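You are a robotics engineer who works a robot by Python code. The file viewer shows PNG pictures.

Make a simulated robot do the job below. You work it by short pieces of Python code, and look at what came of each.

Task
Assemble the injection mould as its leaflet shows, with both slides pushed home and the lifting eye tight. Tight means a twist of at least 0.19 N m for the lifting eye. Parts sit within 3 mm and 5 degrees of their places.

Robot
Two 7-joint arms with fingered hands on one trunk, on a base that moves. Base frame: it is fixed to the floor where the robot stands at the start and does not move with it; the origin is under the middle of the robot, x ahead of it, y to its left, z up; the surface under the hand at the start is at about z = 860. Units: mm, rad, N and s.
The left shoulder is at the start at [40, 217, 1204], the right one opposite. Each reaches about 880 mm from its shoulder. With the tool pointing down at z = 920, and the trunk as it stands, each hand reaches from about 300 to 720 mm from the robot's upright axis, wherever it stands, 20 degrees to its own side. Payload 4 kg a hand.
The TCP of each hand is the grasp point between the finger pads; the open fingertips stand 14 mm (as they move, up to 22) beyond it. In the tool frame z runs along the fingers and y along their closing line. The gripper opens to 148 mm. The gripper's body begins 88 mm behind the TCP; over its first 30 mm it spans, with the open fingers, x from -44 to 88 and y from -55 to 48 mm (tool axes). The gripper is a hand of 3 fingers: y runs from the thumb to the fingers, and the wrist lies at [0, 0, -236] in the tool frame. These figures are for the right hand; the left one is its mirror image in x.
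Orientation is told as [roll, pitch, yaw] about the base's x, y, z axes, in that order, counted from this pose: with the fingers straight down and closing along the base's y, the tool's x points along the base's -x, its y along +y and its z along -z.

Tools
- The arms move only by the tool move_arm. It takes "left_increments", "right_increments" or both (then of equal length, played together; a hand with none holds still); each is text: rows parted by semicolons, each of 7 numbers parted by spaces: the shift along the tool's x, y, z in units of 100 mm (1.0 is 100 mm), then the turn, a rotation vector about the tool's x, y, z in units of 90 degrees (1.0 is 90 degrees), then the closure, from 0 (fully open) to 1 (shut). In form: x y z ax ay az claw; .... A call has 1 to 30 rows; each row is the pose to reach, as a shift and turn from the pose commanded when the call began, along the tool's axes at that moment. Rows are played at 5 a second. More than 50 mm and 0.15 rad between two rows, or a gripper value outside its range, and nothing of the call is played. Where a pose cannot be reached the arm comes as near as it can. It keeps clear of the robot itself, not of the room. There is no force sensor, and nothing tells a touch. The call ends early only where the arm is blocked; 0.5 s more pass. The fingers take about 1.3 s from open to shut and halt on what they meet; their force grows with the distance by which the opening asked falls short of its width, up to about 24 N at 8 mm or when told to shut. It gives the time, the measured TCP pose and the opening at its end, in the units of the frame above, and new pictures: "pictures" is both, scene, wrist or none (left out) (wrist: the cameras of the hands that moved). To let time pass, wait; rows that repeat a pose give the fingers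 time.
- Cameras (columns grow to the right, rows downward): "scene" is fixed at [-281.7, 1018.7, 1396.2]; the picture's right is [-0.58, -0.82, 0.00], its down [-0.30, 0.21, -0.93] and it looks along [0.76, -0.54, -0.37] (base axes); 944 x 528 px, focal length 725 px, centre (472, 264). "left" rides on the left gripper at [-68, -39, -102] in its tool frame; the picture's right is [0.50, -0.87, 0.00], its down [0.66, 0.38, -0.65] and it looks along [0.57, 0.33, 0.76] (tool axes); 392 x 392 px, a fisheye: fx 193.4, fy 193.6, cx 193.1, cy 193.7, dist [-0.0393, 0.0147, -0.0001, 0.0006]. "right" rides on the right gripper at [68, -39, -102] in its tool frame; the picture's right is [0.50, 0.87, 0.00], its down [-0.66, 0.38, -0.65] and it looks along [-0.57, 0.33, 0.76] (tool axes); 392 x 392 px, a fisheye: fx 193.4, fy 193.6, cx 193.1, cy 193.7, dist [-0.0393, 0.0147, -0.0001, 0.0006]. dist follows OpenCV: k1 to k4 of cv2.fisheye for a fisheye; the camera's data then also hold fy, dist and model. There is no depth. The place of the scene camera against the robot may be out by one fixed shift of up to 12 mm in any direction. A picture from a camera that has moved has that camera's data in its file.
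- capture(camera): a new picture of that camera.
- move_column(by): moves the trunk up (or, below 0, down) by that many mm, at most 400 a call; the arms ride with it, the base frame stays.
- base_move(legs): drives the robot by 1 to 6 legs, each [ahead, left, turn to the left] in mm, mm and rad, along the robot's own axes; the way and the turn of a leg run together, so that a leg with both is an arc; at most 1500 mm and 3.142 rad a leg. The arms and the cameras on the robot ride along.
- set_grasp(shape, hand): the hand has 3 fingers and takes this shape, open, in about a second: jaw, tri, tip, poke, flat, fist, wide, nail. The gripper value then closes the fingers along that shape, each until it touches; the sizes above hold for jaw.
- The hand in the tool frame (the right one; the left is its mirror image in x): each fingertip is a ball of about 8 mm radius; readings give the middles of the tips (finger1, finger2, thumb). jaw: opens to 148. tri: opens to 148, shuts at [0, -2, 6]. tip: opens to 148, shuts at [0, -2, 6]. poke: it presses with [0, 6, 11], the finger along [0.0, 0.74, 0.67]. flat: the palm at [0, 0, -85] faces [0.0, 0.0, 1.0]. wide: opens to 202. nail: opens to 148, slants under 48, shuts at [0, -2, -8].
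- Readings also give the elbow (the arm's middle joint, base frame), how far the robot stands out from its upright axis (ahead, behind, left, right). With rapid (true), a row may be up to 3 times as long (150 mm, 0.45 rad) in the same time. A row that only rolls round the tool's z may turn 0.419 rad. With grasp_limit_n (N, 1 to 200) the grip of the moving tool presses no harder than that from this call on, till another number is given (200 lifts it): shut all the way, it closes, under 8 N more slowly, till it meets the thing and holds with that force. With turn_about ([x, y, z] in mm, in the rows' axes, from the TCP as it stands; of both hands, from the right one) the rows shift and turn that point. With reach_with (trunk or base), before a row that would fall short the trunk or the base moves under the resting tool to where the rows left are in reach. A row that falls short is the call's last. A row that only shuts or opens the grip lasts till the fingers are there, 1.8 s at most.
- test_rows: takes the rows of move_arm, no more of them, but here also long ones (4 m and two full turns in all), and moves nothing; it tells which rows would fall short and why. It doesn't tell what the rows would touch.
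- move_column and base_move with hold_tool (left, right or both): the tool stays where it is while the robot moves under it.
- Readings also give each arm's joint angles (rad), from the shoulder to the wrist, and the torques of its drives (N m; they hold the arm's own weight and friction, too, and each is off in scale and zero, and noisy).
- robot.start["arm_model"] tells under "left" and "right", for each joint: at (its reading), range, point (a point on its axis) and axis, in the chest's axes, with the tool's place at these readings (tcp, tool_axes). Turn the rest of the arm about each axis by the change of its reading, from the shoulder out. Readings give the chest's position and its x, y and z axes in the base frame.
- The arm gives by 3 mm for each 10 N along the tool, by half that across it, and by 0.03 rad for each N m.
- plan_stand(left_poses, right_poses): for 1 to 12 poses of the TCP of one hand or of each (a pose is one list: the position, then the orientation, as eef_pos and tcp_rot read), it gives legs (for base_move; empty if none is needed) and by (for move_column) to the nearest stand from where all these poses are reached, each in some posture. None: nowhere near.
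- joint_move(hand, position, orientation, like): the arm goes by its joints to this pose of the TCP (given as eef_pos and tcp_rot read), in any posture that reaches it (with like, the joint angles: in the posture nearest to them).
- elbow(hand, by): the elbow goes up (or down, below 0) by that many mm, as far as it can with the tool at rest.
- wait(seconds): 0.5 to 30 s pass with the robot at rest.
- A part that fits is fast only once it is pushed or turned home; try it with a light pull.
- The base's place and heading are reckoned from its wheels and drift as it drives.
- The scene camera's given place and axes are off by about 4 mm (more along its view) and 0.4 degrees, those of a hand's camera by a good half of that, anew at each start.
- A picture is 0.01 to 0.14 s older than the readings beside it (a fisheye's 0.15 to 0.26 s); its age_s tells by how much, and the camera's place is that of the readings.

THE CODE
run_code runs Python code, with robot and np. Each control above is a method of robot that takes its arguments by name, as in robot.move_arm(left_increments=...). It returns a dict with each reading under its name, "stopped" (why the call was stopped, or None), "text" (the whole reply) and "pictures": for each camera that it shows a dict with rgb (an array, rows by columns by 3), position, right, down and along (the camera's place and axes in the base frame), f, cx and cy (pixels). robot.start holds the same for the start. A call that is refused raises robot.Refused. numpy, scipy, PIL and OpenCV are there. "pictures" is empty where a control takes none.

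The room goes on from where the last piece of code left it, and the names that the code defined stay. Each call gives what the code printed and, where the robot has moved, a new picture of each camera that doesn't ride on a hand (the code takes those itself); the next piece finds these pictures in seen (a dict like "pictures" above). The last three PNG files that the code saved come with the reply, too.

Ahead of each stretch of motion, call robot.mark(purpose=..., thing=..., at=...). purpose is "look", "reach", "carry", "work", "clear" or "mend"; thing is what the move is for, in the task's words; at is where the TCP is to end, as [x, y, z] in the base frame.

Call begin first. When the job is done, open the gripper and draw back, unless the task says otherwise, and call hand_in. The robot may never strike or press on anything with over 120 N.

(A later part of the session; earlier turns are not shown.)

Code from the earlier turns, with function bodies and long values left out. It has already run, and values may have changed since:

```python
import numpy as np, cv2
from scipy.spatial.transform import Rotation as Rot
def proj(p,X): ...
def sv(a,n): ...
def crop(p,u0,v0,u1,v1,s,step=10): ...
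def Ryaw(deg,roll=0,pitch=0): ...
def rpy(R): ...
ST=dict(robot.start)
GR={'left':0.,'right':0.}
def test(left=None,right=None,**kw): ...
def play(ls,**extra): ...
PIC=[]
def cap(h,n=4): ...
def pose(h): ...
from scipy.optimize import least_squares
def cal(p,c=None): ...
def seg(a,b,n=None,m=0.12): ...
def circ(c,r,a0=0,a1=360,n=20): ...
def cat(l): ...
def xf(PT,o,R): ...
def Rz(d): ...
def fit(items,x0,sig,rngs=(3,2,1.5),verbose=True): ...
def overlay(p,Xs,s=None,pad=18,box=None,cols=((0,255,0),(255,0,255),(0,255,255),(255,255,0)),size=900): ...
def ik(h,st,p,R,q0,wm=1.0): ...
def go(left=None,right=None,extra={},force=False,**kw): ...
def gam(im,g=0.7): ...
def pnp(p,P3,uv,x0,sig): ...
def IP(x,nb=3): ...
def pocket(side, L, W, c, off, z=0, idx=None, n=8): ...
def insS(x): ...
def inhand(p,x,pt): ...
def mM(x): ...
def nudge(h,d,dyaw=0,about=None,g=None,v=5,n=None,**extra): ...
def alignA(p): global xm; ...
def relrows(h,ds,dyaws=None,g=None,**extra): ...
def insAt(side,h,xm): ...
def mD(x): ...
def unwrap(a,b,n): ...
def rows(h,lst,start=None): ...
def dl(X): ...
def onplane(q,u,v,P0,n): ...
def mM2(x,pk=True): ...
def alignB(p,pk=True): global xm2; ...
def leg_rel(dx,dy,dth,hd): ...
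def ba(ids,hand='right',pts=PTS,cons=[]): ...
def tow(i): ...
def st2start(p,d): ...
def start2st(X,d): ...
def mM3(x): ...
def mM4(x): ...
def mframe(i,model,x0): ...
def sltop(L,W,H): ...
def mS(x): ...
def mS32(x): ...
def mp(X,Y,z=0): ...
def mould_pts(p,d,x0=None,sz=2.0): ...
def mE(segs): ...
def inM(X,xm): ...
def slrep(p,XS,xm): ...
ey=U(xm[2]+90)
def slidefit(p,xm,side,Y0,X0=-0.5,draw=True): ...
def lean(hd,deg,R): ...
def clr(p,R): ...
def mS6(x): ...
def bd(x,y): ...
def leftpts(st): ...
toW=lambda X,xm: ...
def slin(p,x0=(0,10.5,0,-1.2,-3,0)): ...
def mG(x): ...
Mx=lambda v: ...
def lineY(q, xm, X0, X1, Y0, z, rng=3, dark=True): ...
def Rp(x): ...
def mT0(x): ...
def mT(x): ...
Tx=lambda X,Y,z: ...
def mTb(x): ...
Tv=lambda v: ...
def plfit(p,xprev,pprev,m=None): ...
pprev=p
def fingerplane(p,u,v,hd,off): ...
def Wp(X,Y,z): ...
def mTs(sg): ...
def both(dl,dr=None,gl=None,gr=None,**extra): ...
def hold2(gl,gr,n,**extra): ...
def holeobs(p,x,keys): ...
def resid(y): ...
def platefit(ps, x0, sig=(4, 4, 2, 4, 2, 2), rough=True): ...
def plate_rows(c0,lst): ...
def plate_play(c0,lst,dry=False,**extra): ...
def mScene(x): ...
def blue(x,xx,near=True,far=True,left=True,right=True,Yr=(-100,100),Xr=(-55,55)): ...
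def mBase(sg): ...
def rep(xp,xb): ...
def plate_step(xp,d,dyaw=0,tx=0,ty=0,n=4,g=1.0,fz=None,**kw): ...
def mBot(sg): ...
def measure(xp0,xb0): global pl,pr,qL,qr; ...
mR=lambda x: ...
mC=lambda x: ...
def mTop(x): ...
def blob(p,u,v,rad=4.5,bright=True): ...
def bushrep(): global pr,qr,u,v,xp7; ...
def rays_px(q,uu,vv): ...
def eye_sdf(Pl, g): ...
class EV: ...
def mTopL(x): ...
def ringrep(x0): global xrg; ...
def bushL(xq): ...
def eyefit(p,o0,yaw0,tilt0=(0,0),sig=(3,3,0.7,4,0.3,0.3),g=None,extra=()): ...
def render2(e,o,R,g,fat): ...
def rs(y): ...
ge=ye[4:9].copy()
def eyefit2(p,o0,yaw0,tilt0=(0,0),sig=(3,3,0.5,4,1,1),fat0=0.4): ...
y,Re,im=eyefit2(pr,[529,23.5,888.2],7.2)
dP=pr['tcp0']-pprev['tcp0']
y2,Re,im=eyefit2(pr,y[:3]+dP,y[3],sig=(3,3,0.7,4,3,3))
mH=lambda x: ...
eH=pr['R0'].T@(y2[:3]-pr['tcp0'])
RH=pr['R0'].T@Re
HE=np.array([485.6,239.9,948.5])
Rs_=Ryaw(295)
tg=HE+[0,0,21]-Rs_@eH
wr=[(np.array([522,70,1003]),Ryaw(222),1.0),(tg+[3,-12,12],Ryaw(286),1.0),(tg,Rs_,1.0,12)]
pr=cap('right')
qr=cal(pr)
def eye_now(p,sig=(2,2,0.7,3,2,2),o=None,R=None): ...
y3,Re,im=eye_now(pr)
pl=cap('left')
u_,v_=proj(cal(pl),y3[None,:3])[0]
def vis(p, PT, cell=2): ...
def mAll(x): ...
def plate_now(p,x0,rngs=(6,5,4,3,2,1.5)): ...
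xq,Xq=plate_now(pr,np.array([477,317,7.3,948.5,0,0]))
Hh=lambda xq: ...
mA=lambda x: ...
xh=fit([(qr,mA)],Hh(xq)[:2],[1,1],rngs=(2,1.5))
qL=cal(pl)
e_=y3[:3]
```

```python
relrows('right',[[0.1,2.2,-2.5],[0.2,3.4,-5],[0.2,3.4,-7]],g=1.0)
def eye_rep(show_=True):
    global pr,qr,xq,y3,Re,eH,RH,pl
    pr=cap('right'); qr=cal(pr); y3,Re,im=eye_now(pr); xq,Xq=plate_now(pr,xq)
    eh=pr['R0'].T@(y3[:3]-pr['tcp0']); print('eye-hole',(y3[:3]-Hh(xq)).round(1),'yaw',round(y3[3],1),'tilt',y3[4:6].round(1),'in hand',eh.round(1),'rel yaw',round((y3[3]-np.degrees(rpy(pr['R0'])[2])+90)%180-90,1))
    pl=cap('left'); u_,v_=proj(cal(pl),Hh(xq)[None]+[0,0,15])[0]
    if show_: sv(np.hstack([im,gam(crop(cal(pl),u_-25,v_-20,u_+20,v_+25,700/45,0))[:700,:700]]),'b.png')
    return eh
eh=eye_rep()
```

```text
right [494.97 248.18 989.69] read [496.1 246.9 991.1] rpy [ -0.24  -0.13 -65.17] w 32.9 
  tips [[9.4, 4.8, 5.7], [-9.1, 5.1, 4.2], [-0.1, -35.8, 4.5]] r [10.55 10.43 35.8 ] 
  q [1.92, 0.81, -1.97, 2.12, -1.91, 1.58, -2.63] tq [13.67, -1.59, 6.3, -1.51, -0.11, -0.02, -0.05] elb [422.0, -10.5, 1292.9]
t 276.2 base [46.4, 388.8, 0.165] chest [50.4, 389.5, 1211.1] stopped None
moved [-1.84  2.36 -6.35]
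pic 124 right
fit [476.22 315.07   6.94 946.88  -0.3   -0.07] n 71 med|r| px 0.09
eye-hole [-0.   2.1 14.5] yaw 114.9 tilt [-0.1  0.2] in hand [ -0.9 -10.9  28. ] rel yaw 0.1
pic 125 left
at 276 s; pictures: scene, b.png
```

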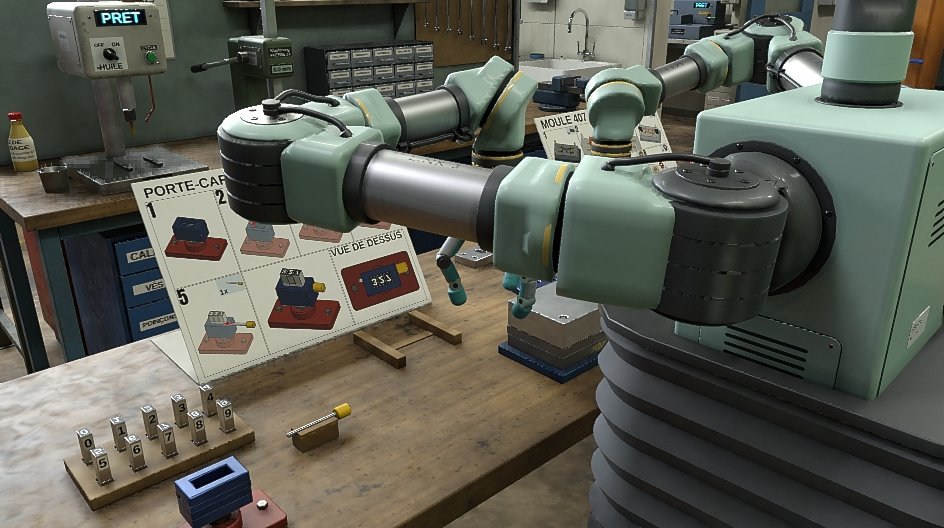

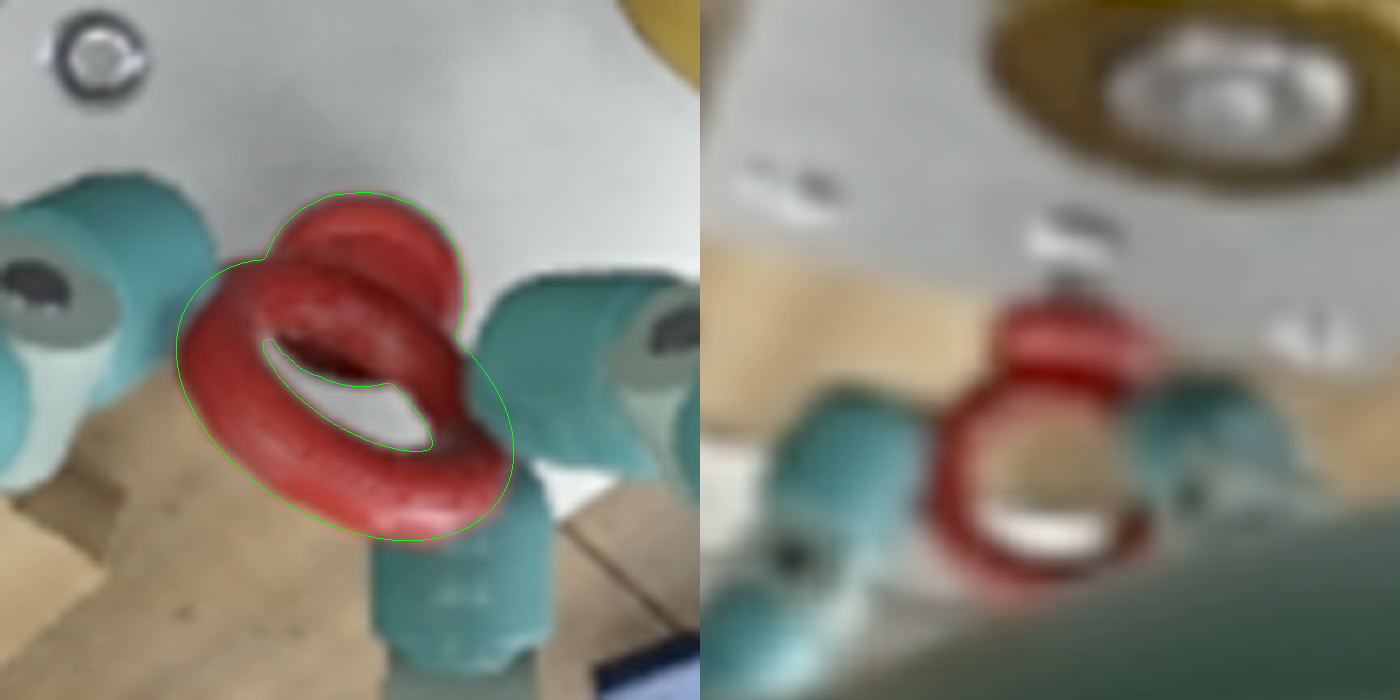

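```python
eH=eh*0.5+eH*0.5
relrows('right',[[0,-1.0,-2],[0,-1.6,-3.7],[0,-1.6,-5]],g=1.0)
eh=eye_rep()
sv(gam(overlay(qr,[plate_now(pr,xq,(1.5,))[1],Hh(xq)[None]],box=(60,0,392,240),size=1000)),'a.png')
```

```text
right [496.55 245.74 985.87] read [496.8 244.1 986.9] rpy [ -0.22  -0.01 -65.12] w 32.9 
  tips [[9.4, 4.8, 5.7], [-9.1, 5.1, 4.2], [-0.1, -35.8, 4.5]] r [10.55 10.43 35.8 ] 
  q [1.91, 0.81, -1.98, 2.12, -1.92, 1.58, -2.63] tq [13.69, -1.55, 6.31, -1.5, -0.14, -0.01, 0.02] elb [415.4, -16.8, 1289.0]
t 277.0 base [46.4, 388.8, 0.165] chest [50.4, 389.5, 1211.1] stopped None
moved [ 1.58 -2.44 -3.82]
pic 126 right
fit [477.09 314.85   6.98 947.09  -0.24  -0.02] n 70 med|r| px 0.09
eye-hole [ 0.5 -0.1 10.6] yaw 114.9 tilt [0.  0.1] in hand [ -0.8 -11.   27.9] rel yaw 0.1
pic 127 left
fit [477.1  314.85   6.98 947.11  -0.22   0.02] n 70 med|r| px 0.09
at 277 s; pictures: scene, b.png, a.png
```

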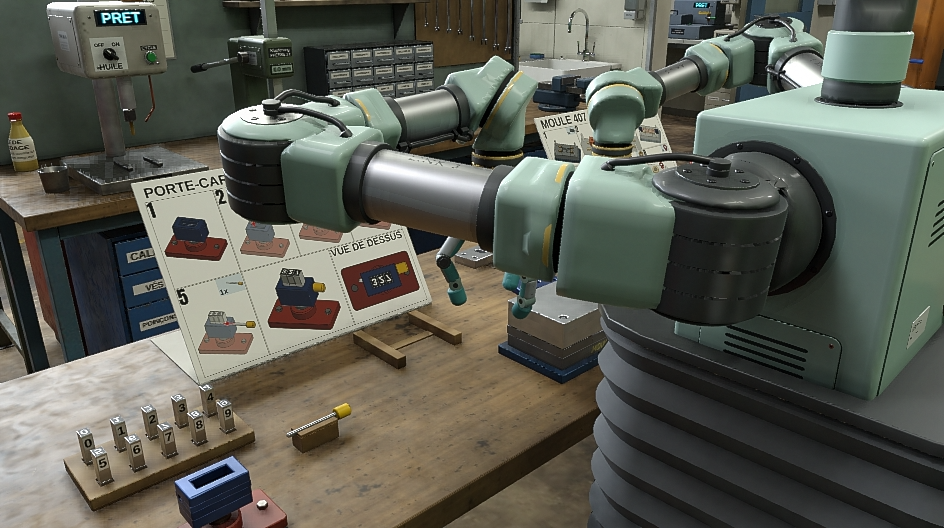

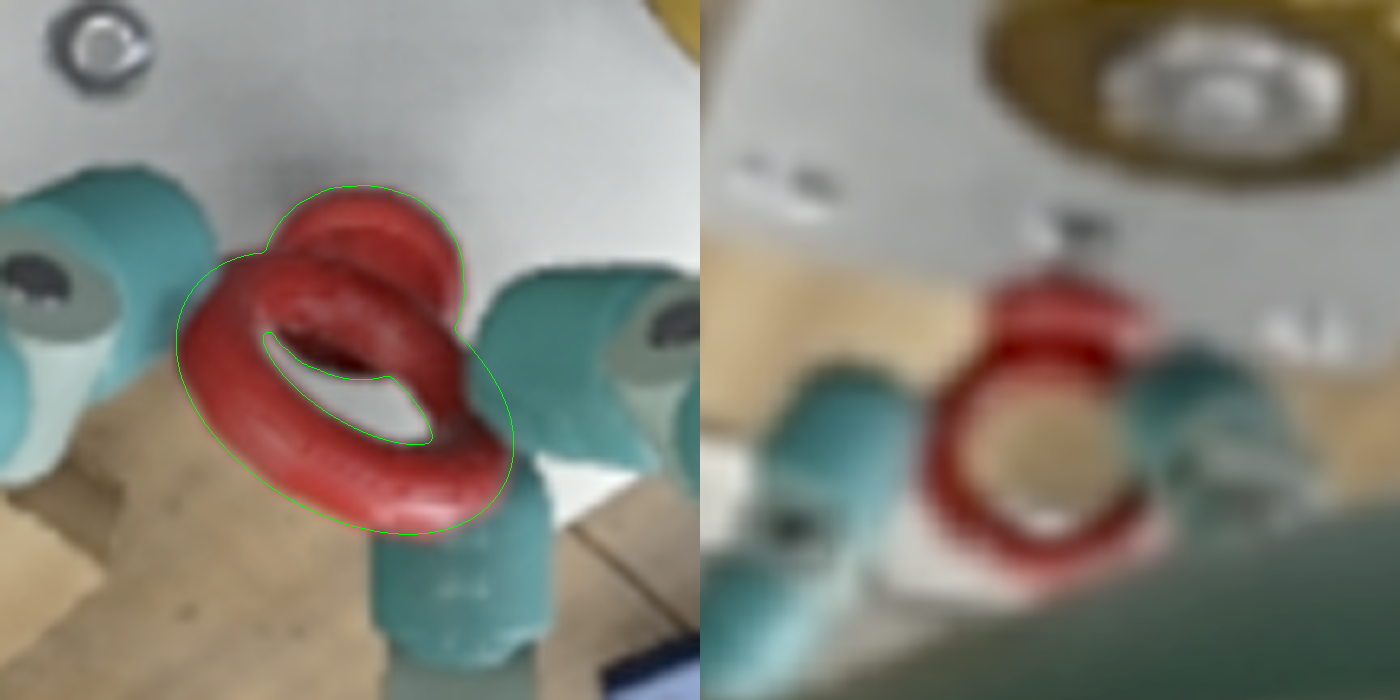

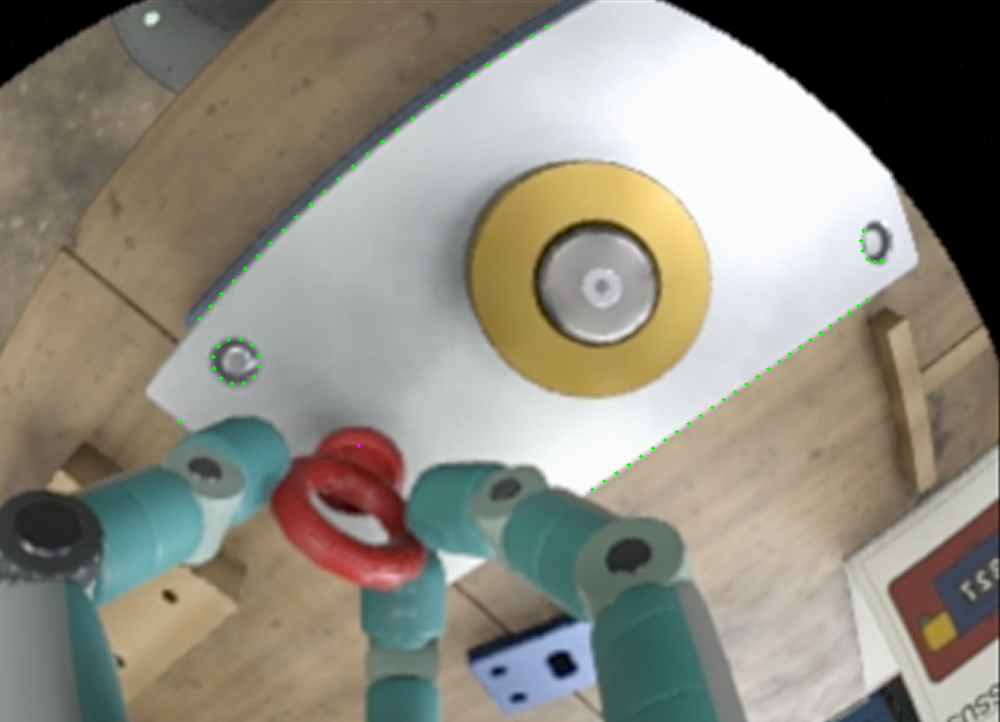

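```python
robot.mark(purpose='work',thing='lifting eye (screw in)',at=[496,245,976])
relrows('right',[[-0.2,0,-1.8],[-0.3,0,-3.6],[-0.3,0,-5]],g=1.0)
eh=eye_rep()
```

```text
right [496.03 244.92 981.25] read [496.2 242.9 982.4] rpy [ -0.22  -0.08 -65.22] w 32.9 
  tips [[9.4, 4.8, 5.7], [-9.1, 5.1, 4.2], [-0.1, -35.8, 4.5]] r [10.55 10.43 35.8 ] 
  q [1.9, 0.82, -1.98, 2.12, -1.93, 1.57, -2.63] tq [13.36, -1.19, 6.01, -1.19, -0.02, 0.26, 0.04] elb [420.6, -20.1, 1288.2]
t 277.9 base [46.4, 388.8, 0.165] chest [50.5, 389.7, 1211.1] stopped None
moved [-0.52 -0.82 -4.62]
pic 128 right
fit [476.89 315.29   6.8  947.03  -0.29  -0.02] n 68 med|r| px 0.10
eye-hole [ 0.5 -1.   5.9] yaw 115.1 tilt [-0.  -0.4] in hand [ -0.6 -10.8  28. ] rel yaw 0.3
pic 129 left
at 278 s; pictures: scene, b.png
```

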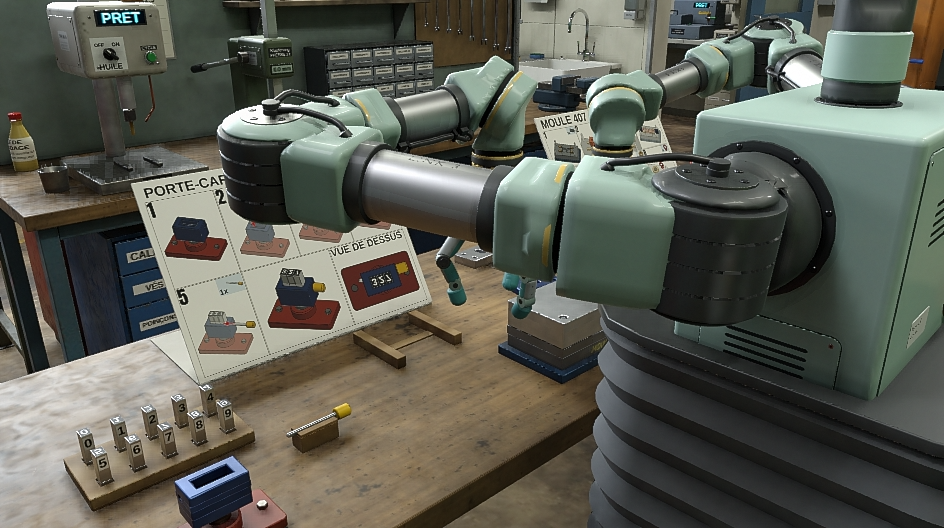

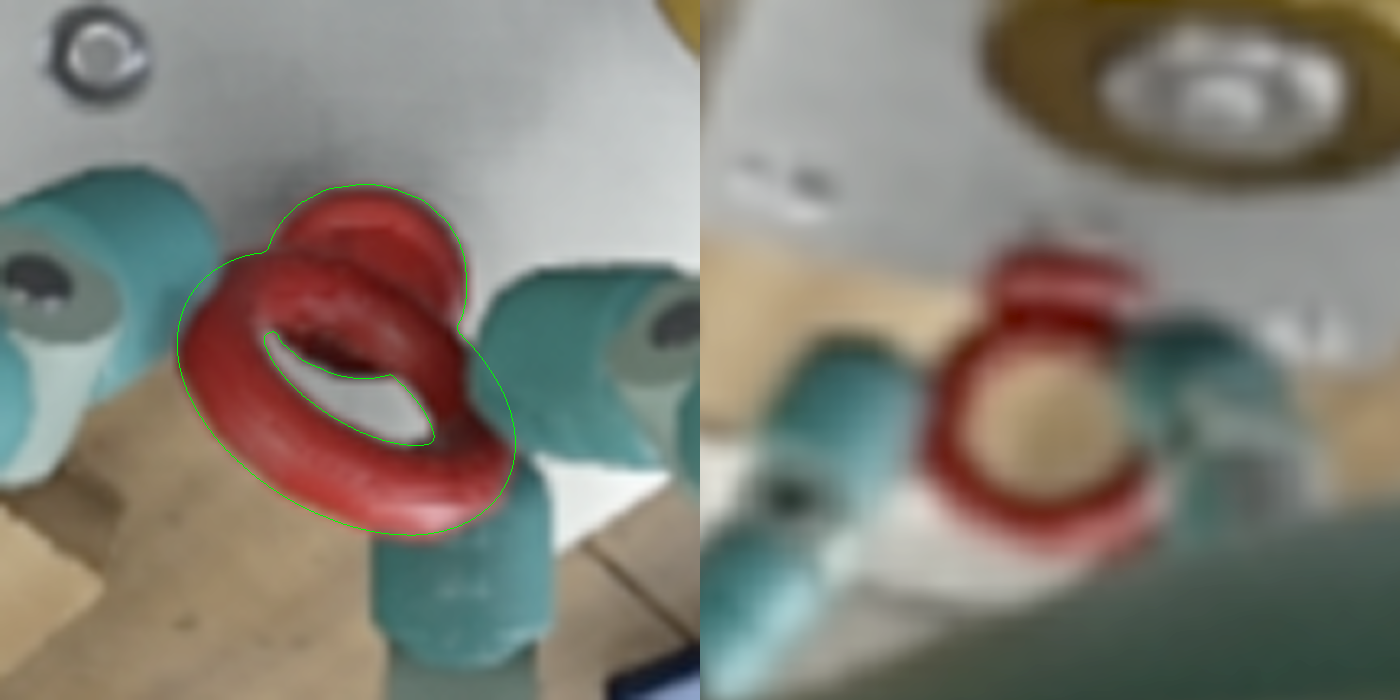

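```python
relrows('right',[[-0.2,0.5,-1.5],[-0.3,0.7,-3]],g=1.0)
eh=eye_rep()
```

```text
right [495.18 246.09 981.56] read [496.3 243.7 980.2] rpy [ -0.2   -0.16 -65.14] w 32.7 
  tips [[8.5, 6.3, 6.3], [-9.2, 7.1, 5.2], [-0.1, -34.5, 5.5]] r [10.58 11.62 34.5 ] 
  q [1.9, 0.81, -1.98, 2.12, -1.93, 1.57, -2.62] tq [11.63, -2.72, 5.44, -1.05, 0.28, -0.03, 0.05] elb [416.8, -16.2, 1285.3]
t 278.6 base [46.4, 388.8, 0.165] chest [50.4, 389.4, 1211.2] stopped None
moved [-0.85  1.17  0.31]
pic 130 right
fit [476.31 316.34   6.89 948.7   -0.32  -0.1 ] n 69 med|r| px 0.11
eye-hole [ 0.7 -0.8  4.3] yaw 115.4 tilt [ 1.5 -1.2] in hand [ -0.7 -10.2  28.2] rel yaw 0.6
pic 131 left
at 279 s; pictures: scene, b.png
```

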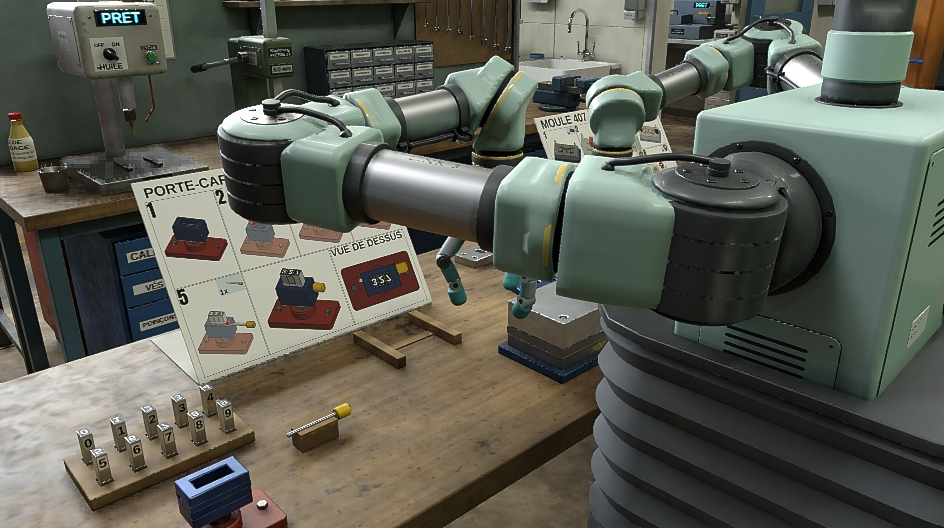

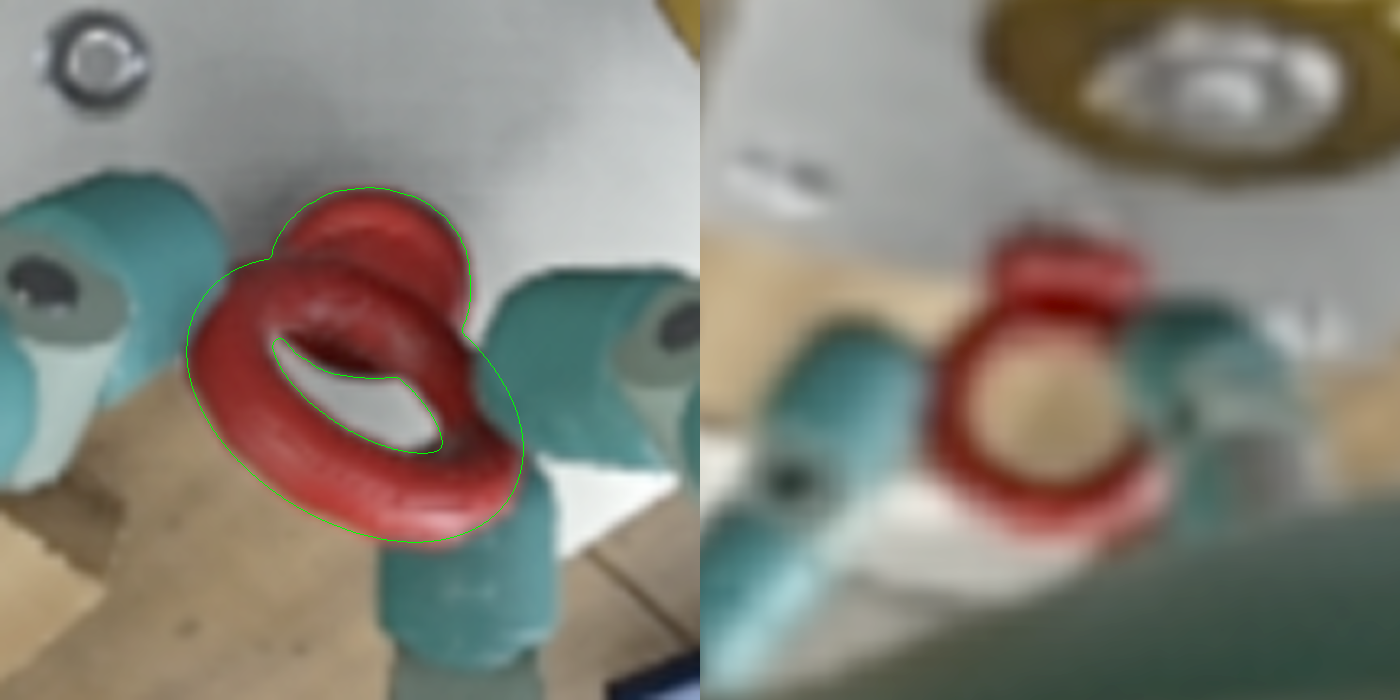

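```python
def turn(deg,dz,step=8.4,axis=None,g=None,shift=(0,0),**extra):
    P,R=pose('right'); c=P+R@(eH if axis is None else axis); n=int(np.ceil(abs(deg)/step))+ (1 if abs(deg)>30 else 0); wt=np.ones(n)
    if n>3: wt[0]=0.55; wt[-1]=0.45
    s=np.cumsum(wt)/wt.sum(); gs=[GR['right'] if g is None else g]*n if not isinstance(g,list) else g
    l=[(c+Rz(deg*t)@(P-c)+np.array([shift[0],shift[1],dz])*t,Rz(deg*t)@R,gg) for t,gg in zip(s,gs)]
    tt=robot.test_rows(right_increments=rows('right',l))['text']
    if 'short' in tt: raise RuntimeError(tt)
    return play({'right':l},**extra)
eH=np.array([-0.7,-10.6,28.1]); RH=pr['R0'].T@Re
turn(-120,-0.6)
eh=eye_rep()
```

```text
right [484.68 230.79 979.46] read [484.7 228.7 979.3] rpy [ -0.47  -0.07 175.39] w 32.8 
  tips [[9.5, 6.2, 5.9], [-8.7, 7.6, 5.0], [0.0, -33.3, 4.9]] r [11.34 11.55 33.3 ] 
  q [1.74, 0.91, -1.76, 2.17, -2.06, 1.75, -0.61] tq [11.66, -1.95, 6.5, -1.18, -0.2, -0.44, 0.08] elb [407.4, -43.0, 1245.7]
t 282.2 base [46.4, 388.8, 0.165] chest [50.1, 388.3, 1209.9] stopped None
pic 132 right
fit [477.98 314.27   6.46 948.95  -0.44   0.16] n 83 med|r| px 0.13
eye-hole [-1.6 -0.2  2.2] yaw -2.1 tilt [ 0.8 -2.4] in hand [-0.4 -8.5 27.8] rel yaw 2.5
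pic 133 left
at 282 s; pictures: scene, b.png
```

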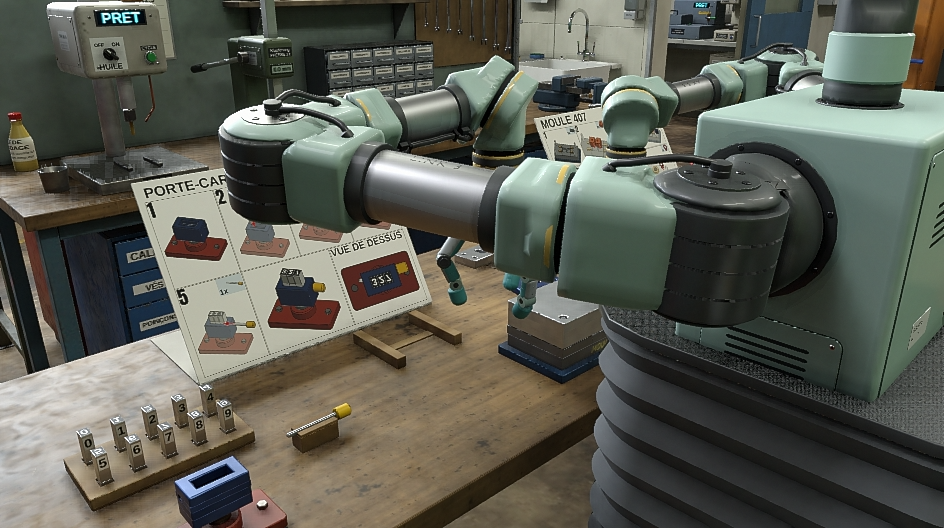

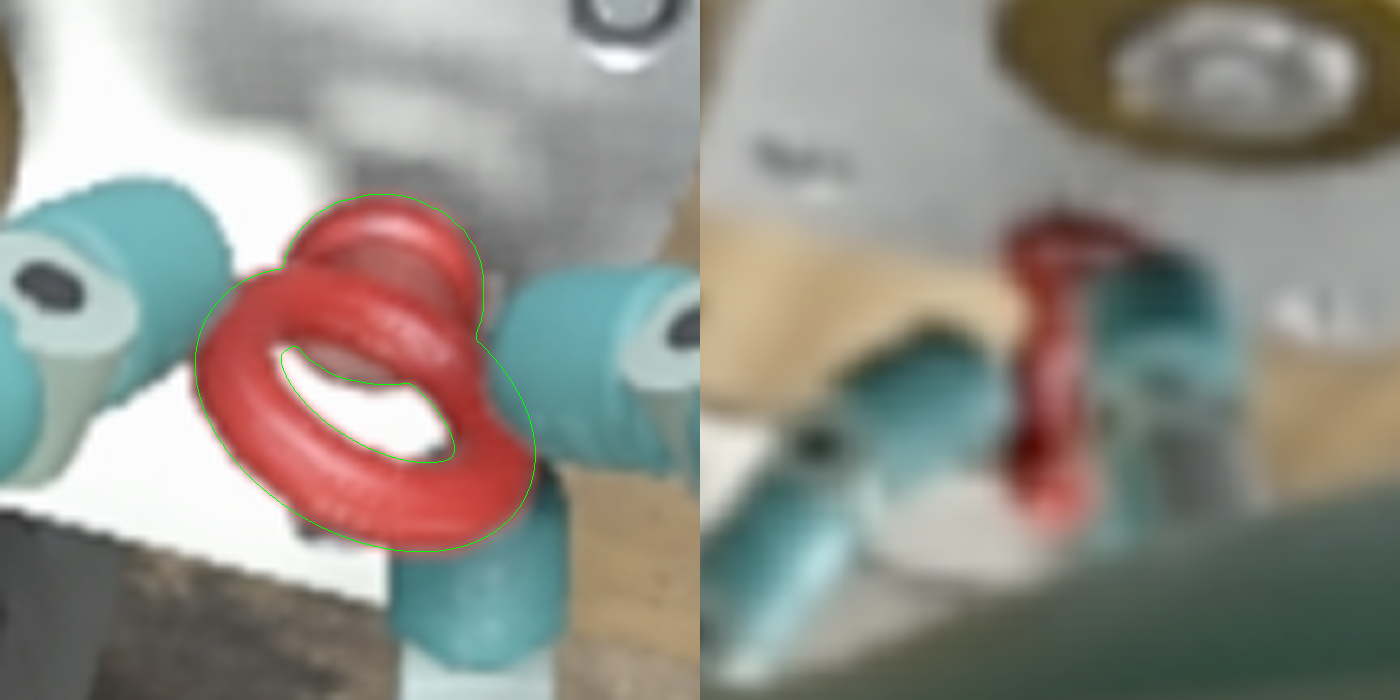

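```python
def tq7(): return ST['right_joint torques'][6]
eH=eh.copy(); RH=pr['R0'].T@Re
ax=np.array([0.3,-8.7,28]); sh=Rz(-65)@pose('right')[1]@np.array([0.1,1.4,0])
turn(-65,-0.3,axis=ax,shift=sh[:2],grasp_limit_n=18)
eh=eye_rep(); print('tq7',tq7())
```

```text
right [476.59 235.87 978.07] read [477.1 233.9 980.5] rpy [ -0.28   0.28 110.36] w 32.1 
  tips [[8.0, 7.1, 6.2], [-8.6, 6.6, 5.3], [0.2, -34.2, 4.4]] r [10.7  10.84 34.2 ] 
  q [1.61, 0.9, -1.6, 2.21, -2.17, 1.9, 0.51] tq [11.01, 0.3, 5.45, -1.54, -0.3, -0.28, 0.09] elb [414.0, -37.2, 1219.2]
t 284.4 base [46.4, 388.8, 0.165] chest [49.4, 388.8, 1210.5] stopped None
pic 134 right
fit [477.37 312.52   6.67 948.14  -0.35   0.31] n 85 med|r| px 0.14
eye-hole [-1.8  2.7  1.7] yaw -66.9 tilt [ 0.8 -1.2] in hand [-2.  -8.9 27.8] rel yaw 2.7
pic 135 left
tq7 0.09
at 284 s; pictures: scene, b.png
```

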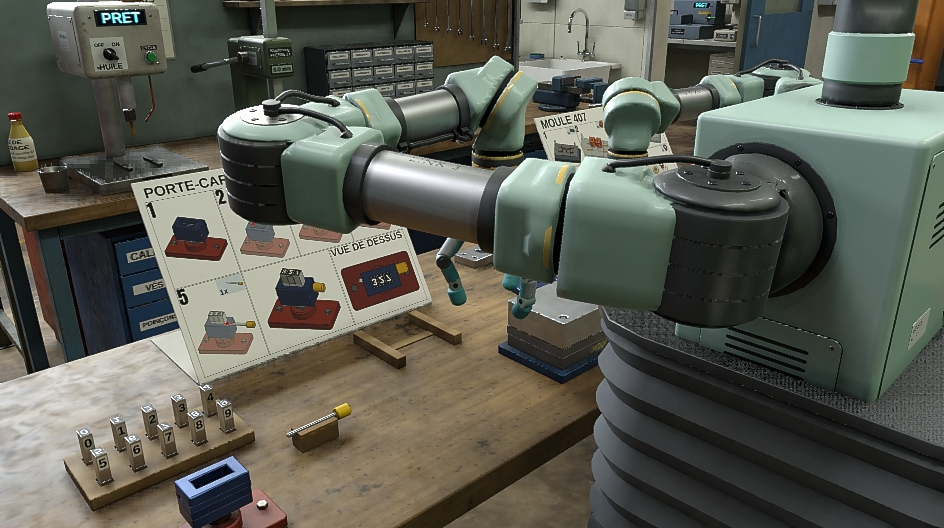

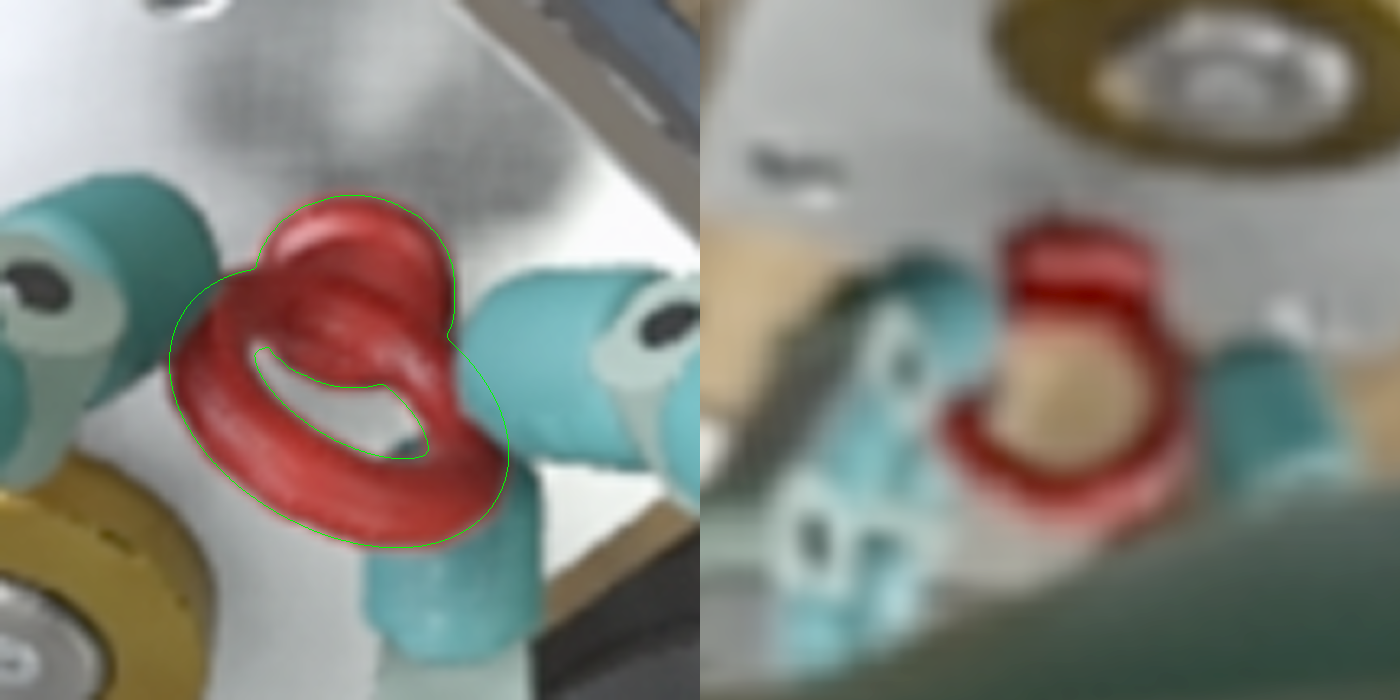

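```python
xq,Xq=plate_now(pr,xq,(4,3,2,1.5)); print(Hh(xq),y3[:3])
rc=xq[[0,1,3]]+[0,0,12.8]
sv(gam(overlay(qr,[Xq,circ(rc,28.7,n=40)[0],circ(Hh(xq),12,n=24)[0]],box=(20,0,380,290),size=1200)),'a.png')
print([(i,np.round(PIC[i]['tcp0'],1).tolist(),np.round(PIC[i]['tcp'],1).tolist()) for i in(130,132,134)])
```

```text
fit [477.42 312.57   6.62 948.13  -0.29   0.43] n 86 med|r| px 0.13
[486.18 238.09 948.51] [484.43 240.73 950.33]
[(130, [495.2, 246.1, 981.6], [495.2, 246.1, 981.6]), (132, [484.7, 230.8, 979.5], [484.7, 230.8, 979.5]), (134, [476.6, 235.9, 978.1], [476.6, 235.9, 978.1])]
at 284 s; pictures: a.png
```

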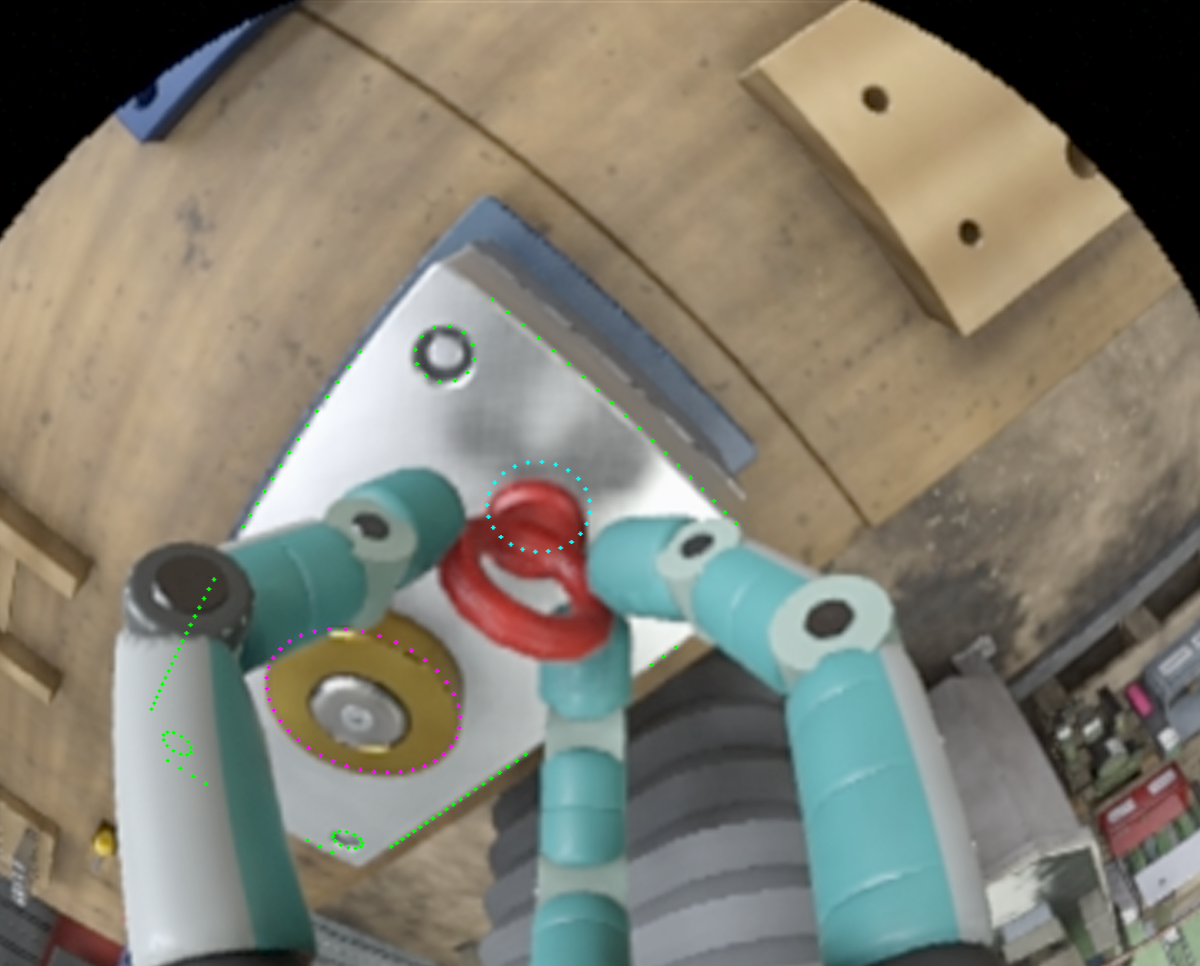

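```python
def mLf(x):
    l=[seg([-55,-103,0],[-55,103,0],30),seg([-53,-105.2,0],[53,-105.2,0],20),seg([-53,105.2,0],[0,105.2,0],10),seg([55,-103,0],[55,-40,0],8),circ([0,0,12.8],28.7,n=30),circ([-39.9,89.4,0],6.4,n=10),circ([0,0,0],28.7,60,150,n=10)]
    return xf(cat(l),[x[0],x[1],x[3]],Rp(x))
def left_plate(p,x0):
    k=vis(p,mLf(x0)); m=lambda x:tuple(a[k] for a in mLf(x)); x=fit([(cal(p),m)],x0,[4,4,1,3,0.3,0.3],rngs=(4,3,2,1.5),verbose=False); return x,m(x)[0]
def eye_stereo(pR,pL,xR0,xL0,yaw0,z0=4):
    xR,_=plate_now(pR,xR0,(5,4,3,2,1.5)); xL,XL=left_plate(pL,xL0)
    eR=EV(pR,Hh(xR)+[0,0,22],32); eL=EV(pL,Hh(xL)+[0,0,22],30); eL.w[eL.a.sum(1)<60]=0
    def st(y,x): return Hh(x)+Rp(x)@y[:3],Rp(x)@Rz(y[3])@Rot.from_rotvec(np.radians([y[4],y[5],0])).as_matrix()
    y0=np.array([0,0,z0,yaw0-xR[2],0,0,0.3,0.3]); sg=np.array([2,2,4,6,2,2,0.2,0.2])
    s=least_squares(lambda y:np.concatenate([(render2(eR,*st(y,xR),ge,y[6])-eR.m)*eR.w/1.0,(render2(eL,*st(y,xL),ge,y[7])-eL.m)*eL.w/0.4,2*(y-y0)/sg]),y0,loss='soft_l1',max_nfev=30,x_scale=[1,1,1,3,3,3,.3,.3]); y=s.x
    o,R=st(y,xR); print('  eye vs hole',y[:3].round(1),'yaw',round(y[3]+xR[2],1),'tilt',y[4:6].round(1),'in hand',(pR['R0'].T@(o-pR['tcp0'])).round(1),'rel yaw',round((y[3]+xR[2]-np.degrees(rpy(pR['R0'])[2])+90)%180-90,1),'tcp over plate',round((pR['tcp0']-Hh(xR))[2],1))
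    return y,xR,xL,np.vstack([eR.img(o,R,ge,380),eL.img(*st(y,xL),ge,380)]),XL
xL0=np.array([471,318,7.3,949,0,0.]); ims=[]
for i,yw,z0 in((124,115,14),(126,115,10),(128,115,6),(130,115,5),(132,-2,4),(134,-67,3)):
    y_,xR_,xL0,im,XL=eye_stereo(PIC[i],PIC[i+1],np.array([477,314.5,6.9,948,0,0.]),xL0,yw,z0); ims.append(im); print('  left plate',xL0.round(1))
sv(np.hstack(ims[1:]),'a.png'); sv(gam(overlay(cal(PIC[135]),[XL],size=800)),'b.png')
```

```text
fit [476.22 314.96   6.95 946.86  -0.21  -0.05] n 72 med|r| px 0.10
  eye vs hole [ 0.1  2.2 15.2] yaw 115.0 tilt [0.2 0.4] in hand [ -0.7 -11.   27.4] rel yaw 0.1 tcp over plate 42.6
  left plate [474.1 314.9   6.7 951.1  -0.1  -0. ]
fit [477.1  314.8    6.99 947.1   -0.13   0.03] n 70 med|r| px 0.10
  eye vs hole [ 0.4 -0.2 10.7] yaw 115.1 tilt [0.4 0.2] in hand [ -0.9 -11.1  27.9] rel yaw 0.2 tcp over plate 38.6
  left plate [474.3 314.2   6.6 950.6  -0.2   0. ]
fit [476.89 315.24   6.82 947.03  -0.2   -0.  ] n 68 med|r| px 0.09
  eye vs hole [ 0.3 -1.1  6.1] yaw 115.2 tilt [ 0.1 -0.5] in hand [ -0.6 -10.9  27.9] rel yaw 0.5 tcp over plate 34.0
  left plate [473.8 314.1   6.7 950.3  -0.3   0. ]
fit [476.3  316.27   6.92 948.68  -0.2   -0.11] n 68 med|r| px 0.13
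  eye vs hole [ 0.7 -0.9  4.3] yaw 115.4 tilt [ 1.3 -1.3] in hand [ -0.7 -10.2  28.4] rel yaw 0.5 tcp over plate 32.6
  left plate [473.2 314.4   6.6 951.   -0.4  -0. ]
fit [477.96 314.19   6.42 948.81  -0.36   0.28] n 84 med|r| px 0.13
  eye vs hole [0.1 0.2 5.7] yaw -1.7 tilt [ 0.1 -1.1] in hand [ 1.2 -9.1 24.5] rel yaw 2.9 tcp over plate 30.2
  left plate [475.6 314.2   6.5 949.3  -0.4  -0.1]
fit [477.52 312.64   6.51 948.49   0.03   0.14] n 85 med|r| px 0.15
  eye vs hole [-0.4  1.4  4.9] yaw -68.1 tilt [-0.1 -0.1] in hand [-0.4 -9.6 24.7] rel yaw 1.5 tcp over plate 29.6
  left plate [474.3 314.2   6.5 950.3  -0.4  -0.1]
at 284 s; pictures: a.png, b.png
```

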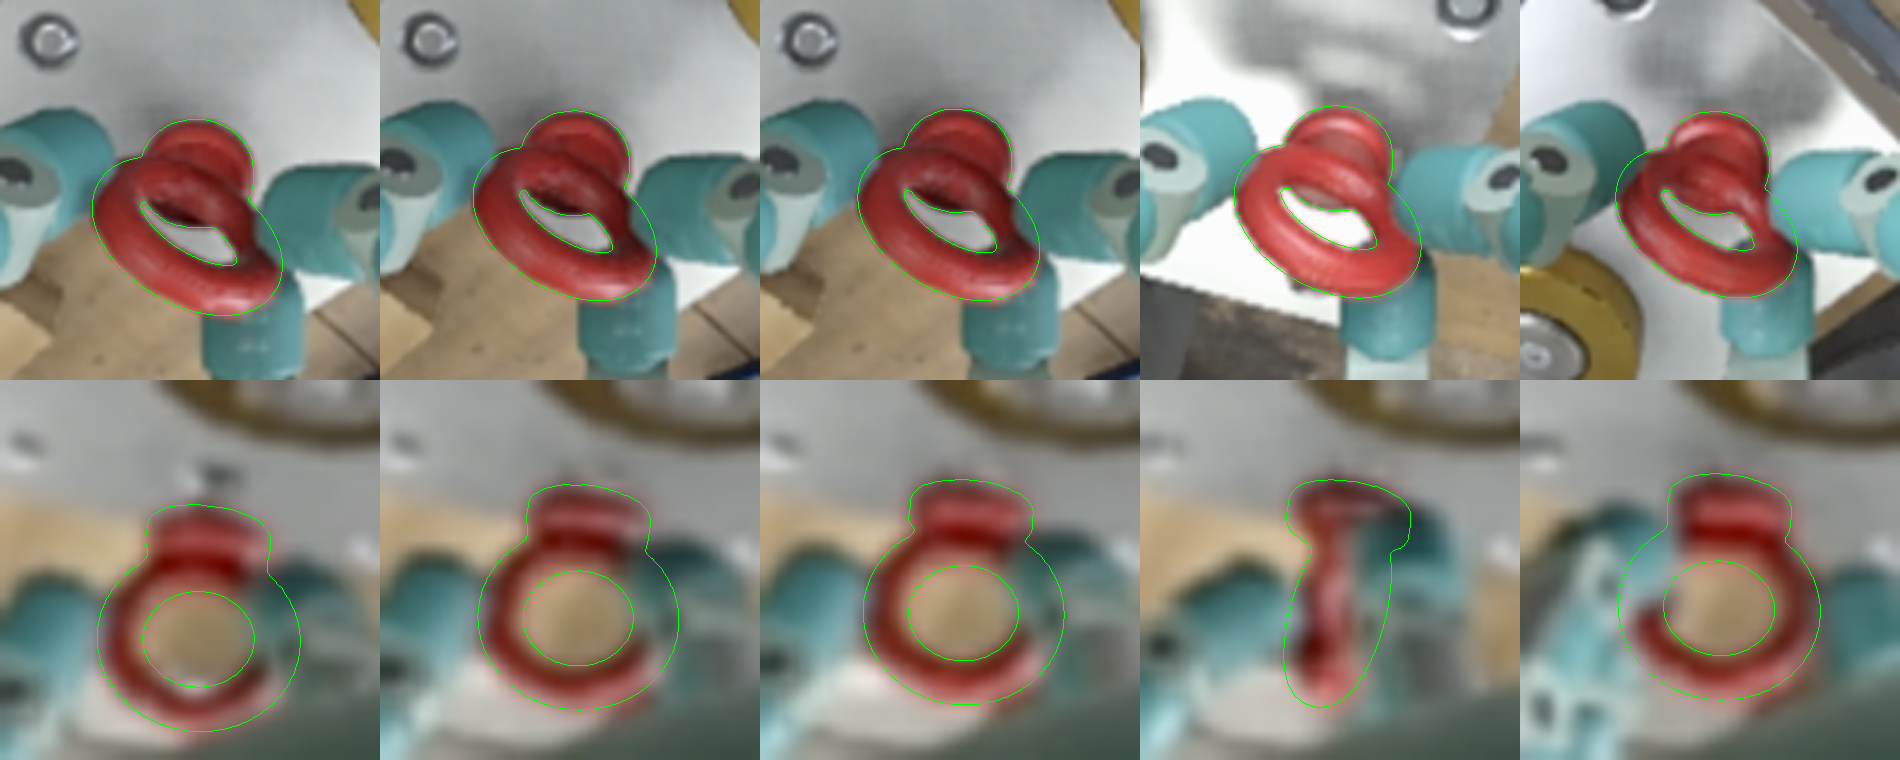

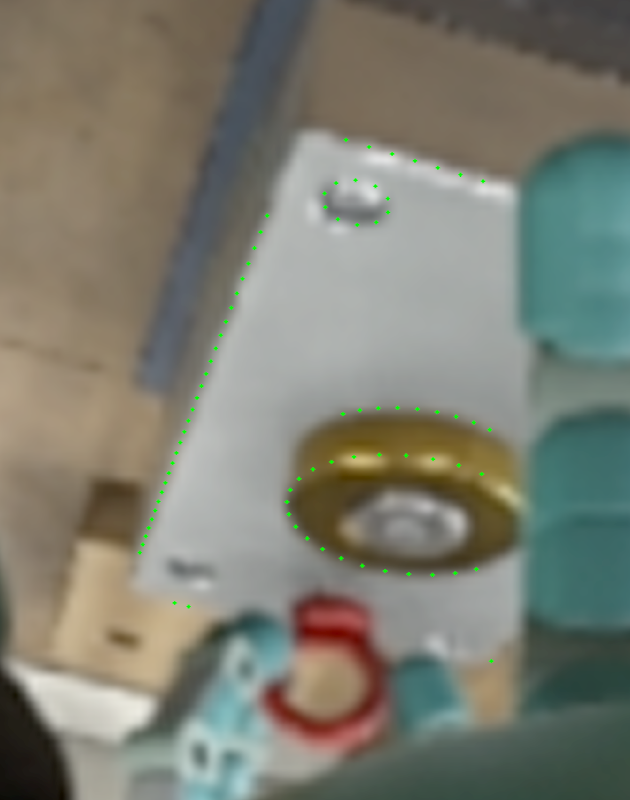

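```python
xR0=np.array([477,314.5,6.9,948,0,0.]); HIST=[]
def look(yaw0=None,z0=4):
    global pr,pl,xL0,ey,xRn
    pr=cap('right'); pl=cap('left'); cal(pr); cal(pl)
    if yaw0 is None: yaw0=np.degrees(rpy(pr['R0'])[2])-180+2
    ey,xRn,xL0,im,XL=eye_stereo(pr,pl,xR0,xL0,yaw0,z0); HIST.append((ey,im)); return im
ax=np.array([0.0,-9.6,25])
turn(-132,0.3,axis=ax)
im1=look(); print('tq',ST['right_joint torques'])
relrows('right',[[0,0,2.2],[0,0,4.2]],g=1.0)
im2=look(); print('tq',ST['right_joint torques'])
sv(np.hstack([im1,im2]),'a.png')
```

```text
right [488.38 249.84 978.45] read [489.5 248.1 979.2] rpy [ -0.     0.56 -21.83] w 31.2 
  tips [[8.0, 7.1, 6.2], [-8.7, 8.2, 5.0], [0.2, -33.0, 4.7]] r [10.7  11.96 33.  ] 
  q [1.34, 0.83, -1.24, 2.13, -2.41, 2.24, 2.6] tq [12.53, 3.65, 5.7, -0.88, -0.53, 0.21, 0.06] elb [426.6, -20.7, 1158.1]
t 288.4 base [46.4, 388.8, 0.165] chest [50.1, 389.6, 1207.1] stopped None
pic 136 right
pic 137 left
fit [476.1  315.58   6.96 949.04   0.08   0.12] n 117 med|r| px 0.19
  eye vs hole [0.3 0.3 3.5] yaw -199.2 tilt [ 0.3 -0.4] in hand [-0.7 -8.8 25.9] rel yaw 2.7 tcp over plate 29.5
tq [12.53, 3.65, 5.7, -0.88, -0.53, 0.21, 0.06]
right [489.17 249.5  978.8 ] read [490.4 249.5 978.5] rpy [  0.02   0.7  -21.89] w 31.1 
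  tips [[9.5, 6.7, 5.7], [-8.7, 8.2, 5.0], [0.2, -33.0, 4.7]] r [11.62 11.96 33.  ] 
  q [1.35, 0.83, -1.24, 2.13, -2.41, 2.24, 2.6] tq [15.73, 4.21, 7.71, -1.07, -0.53, 0.24, -0.01] elb [422.0, -18.8, 1160.9]
t 289.2 base [46.4, 388.8, 0.165] chest [50.8, 390.4, 1206.0] stopped None
moved [ 0.79 -0.35  0.35]
pic 138 right
pic 139 left
fit [476.72 315.31   7.08 948.76   0.32   0.22] n 115 med|r| px 0.18
  eye vs hole [0.3 0.4 3.8] yaw -199.1 tilt [ 0.6 -0.4] in hand [-0.8 -8.7 26.6] rel yaw 2.8 tcp over plate 30.5
tq [15.73, 4.21, 7.71, -1.07, -0.53, 0.24, -0.01]
at 289 s; pictures: scene, a.png
```

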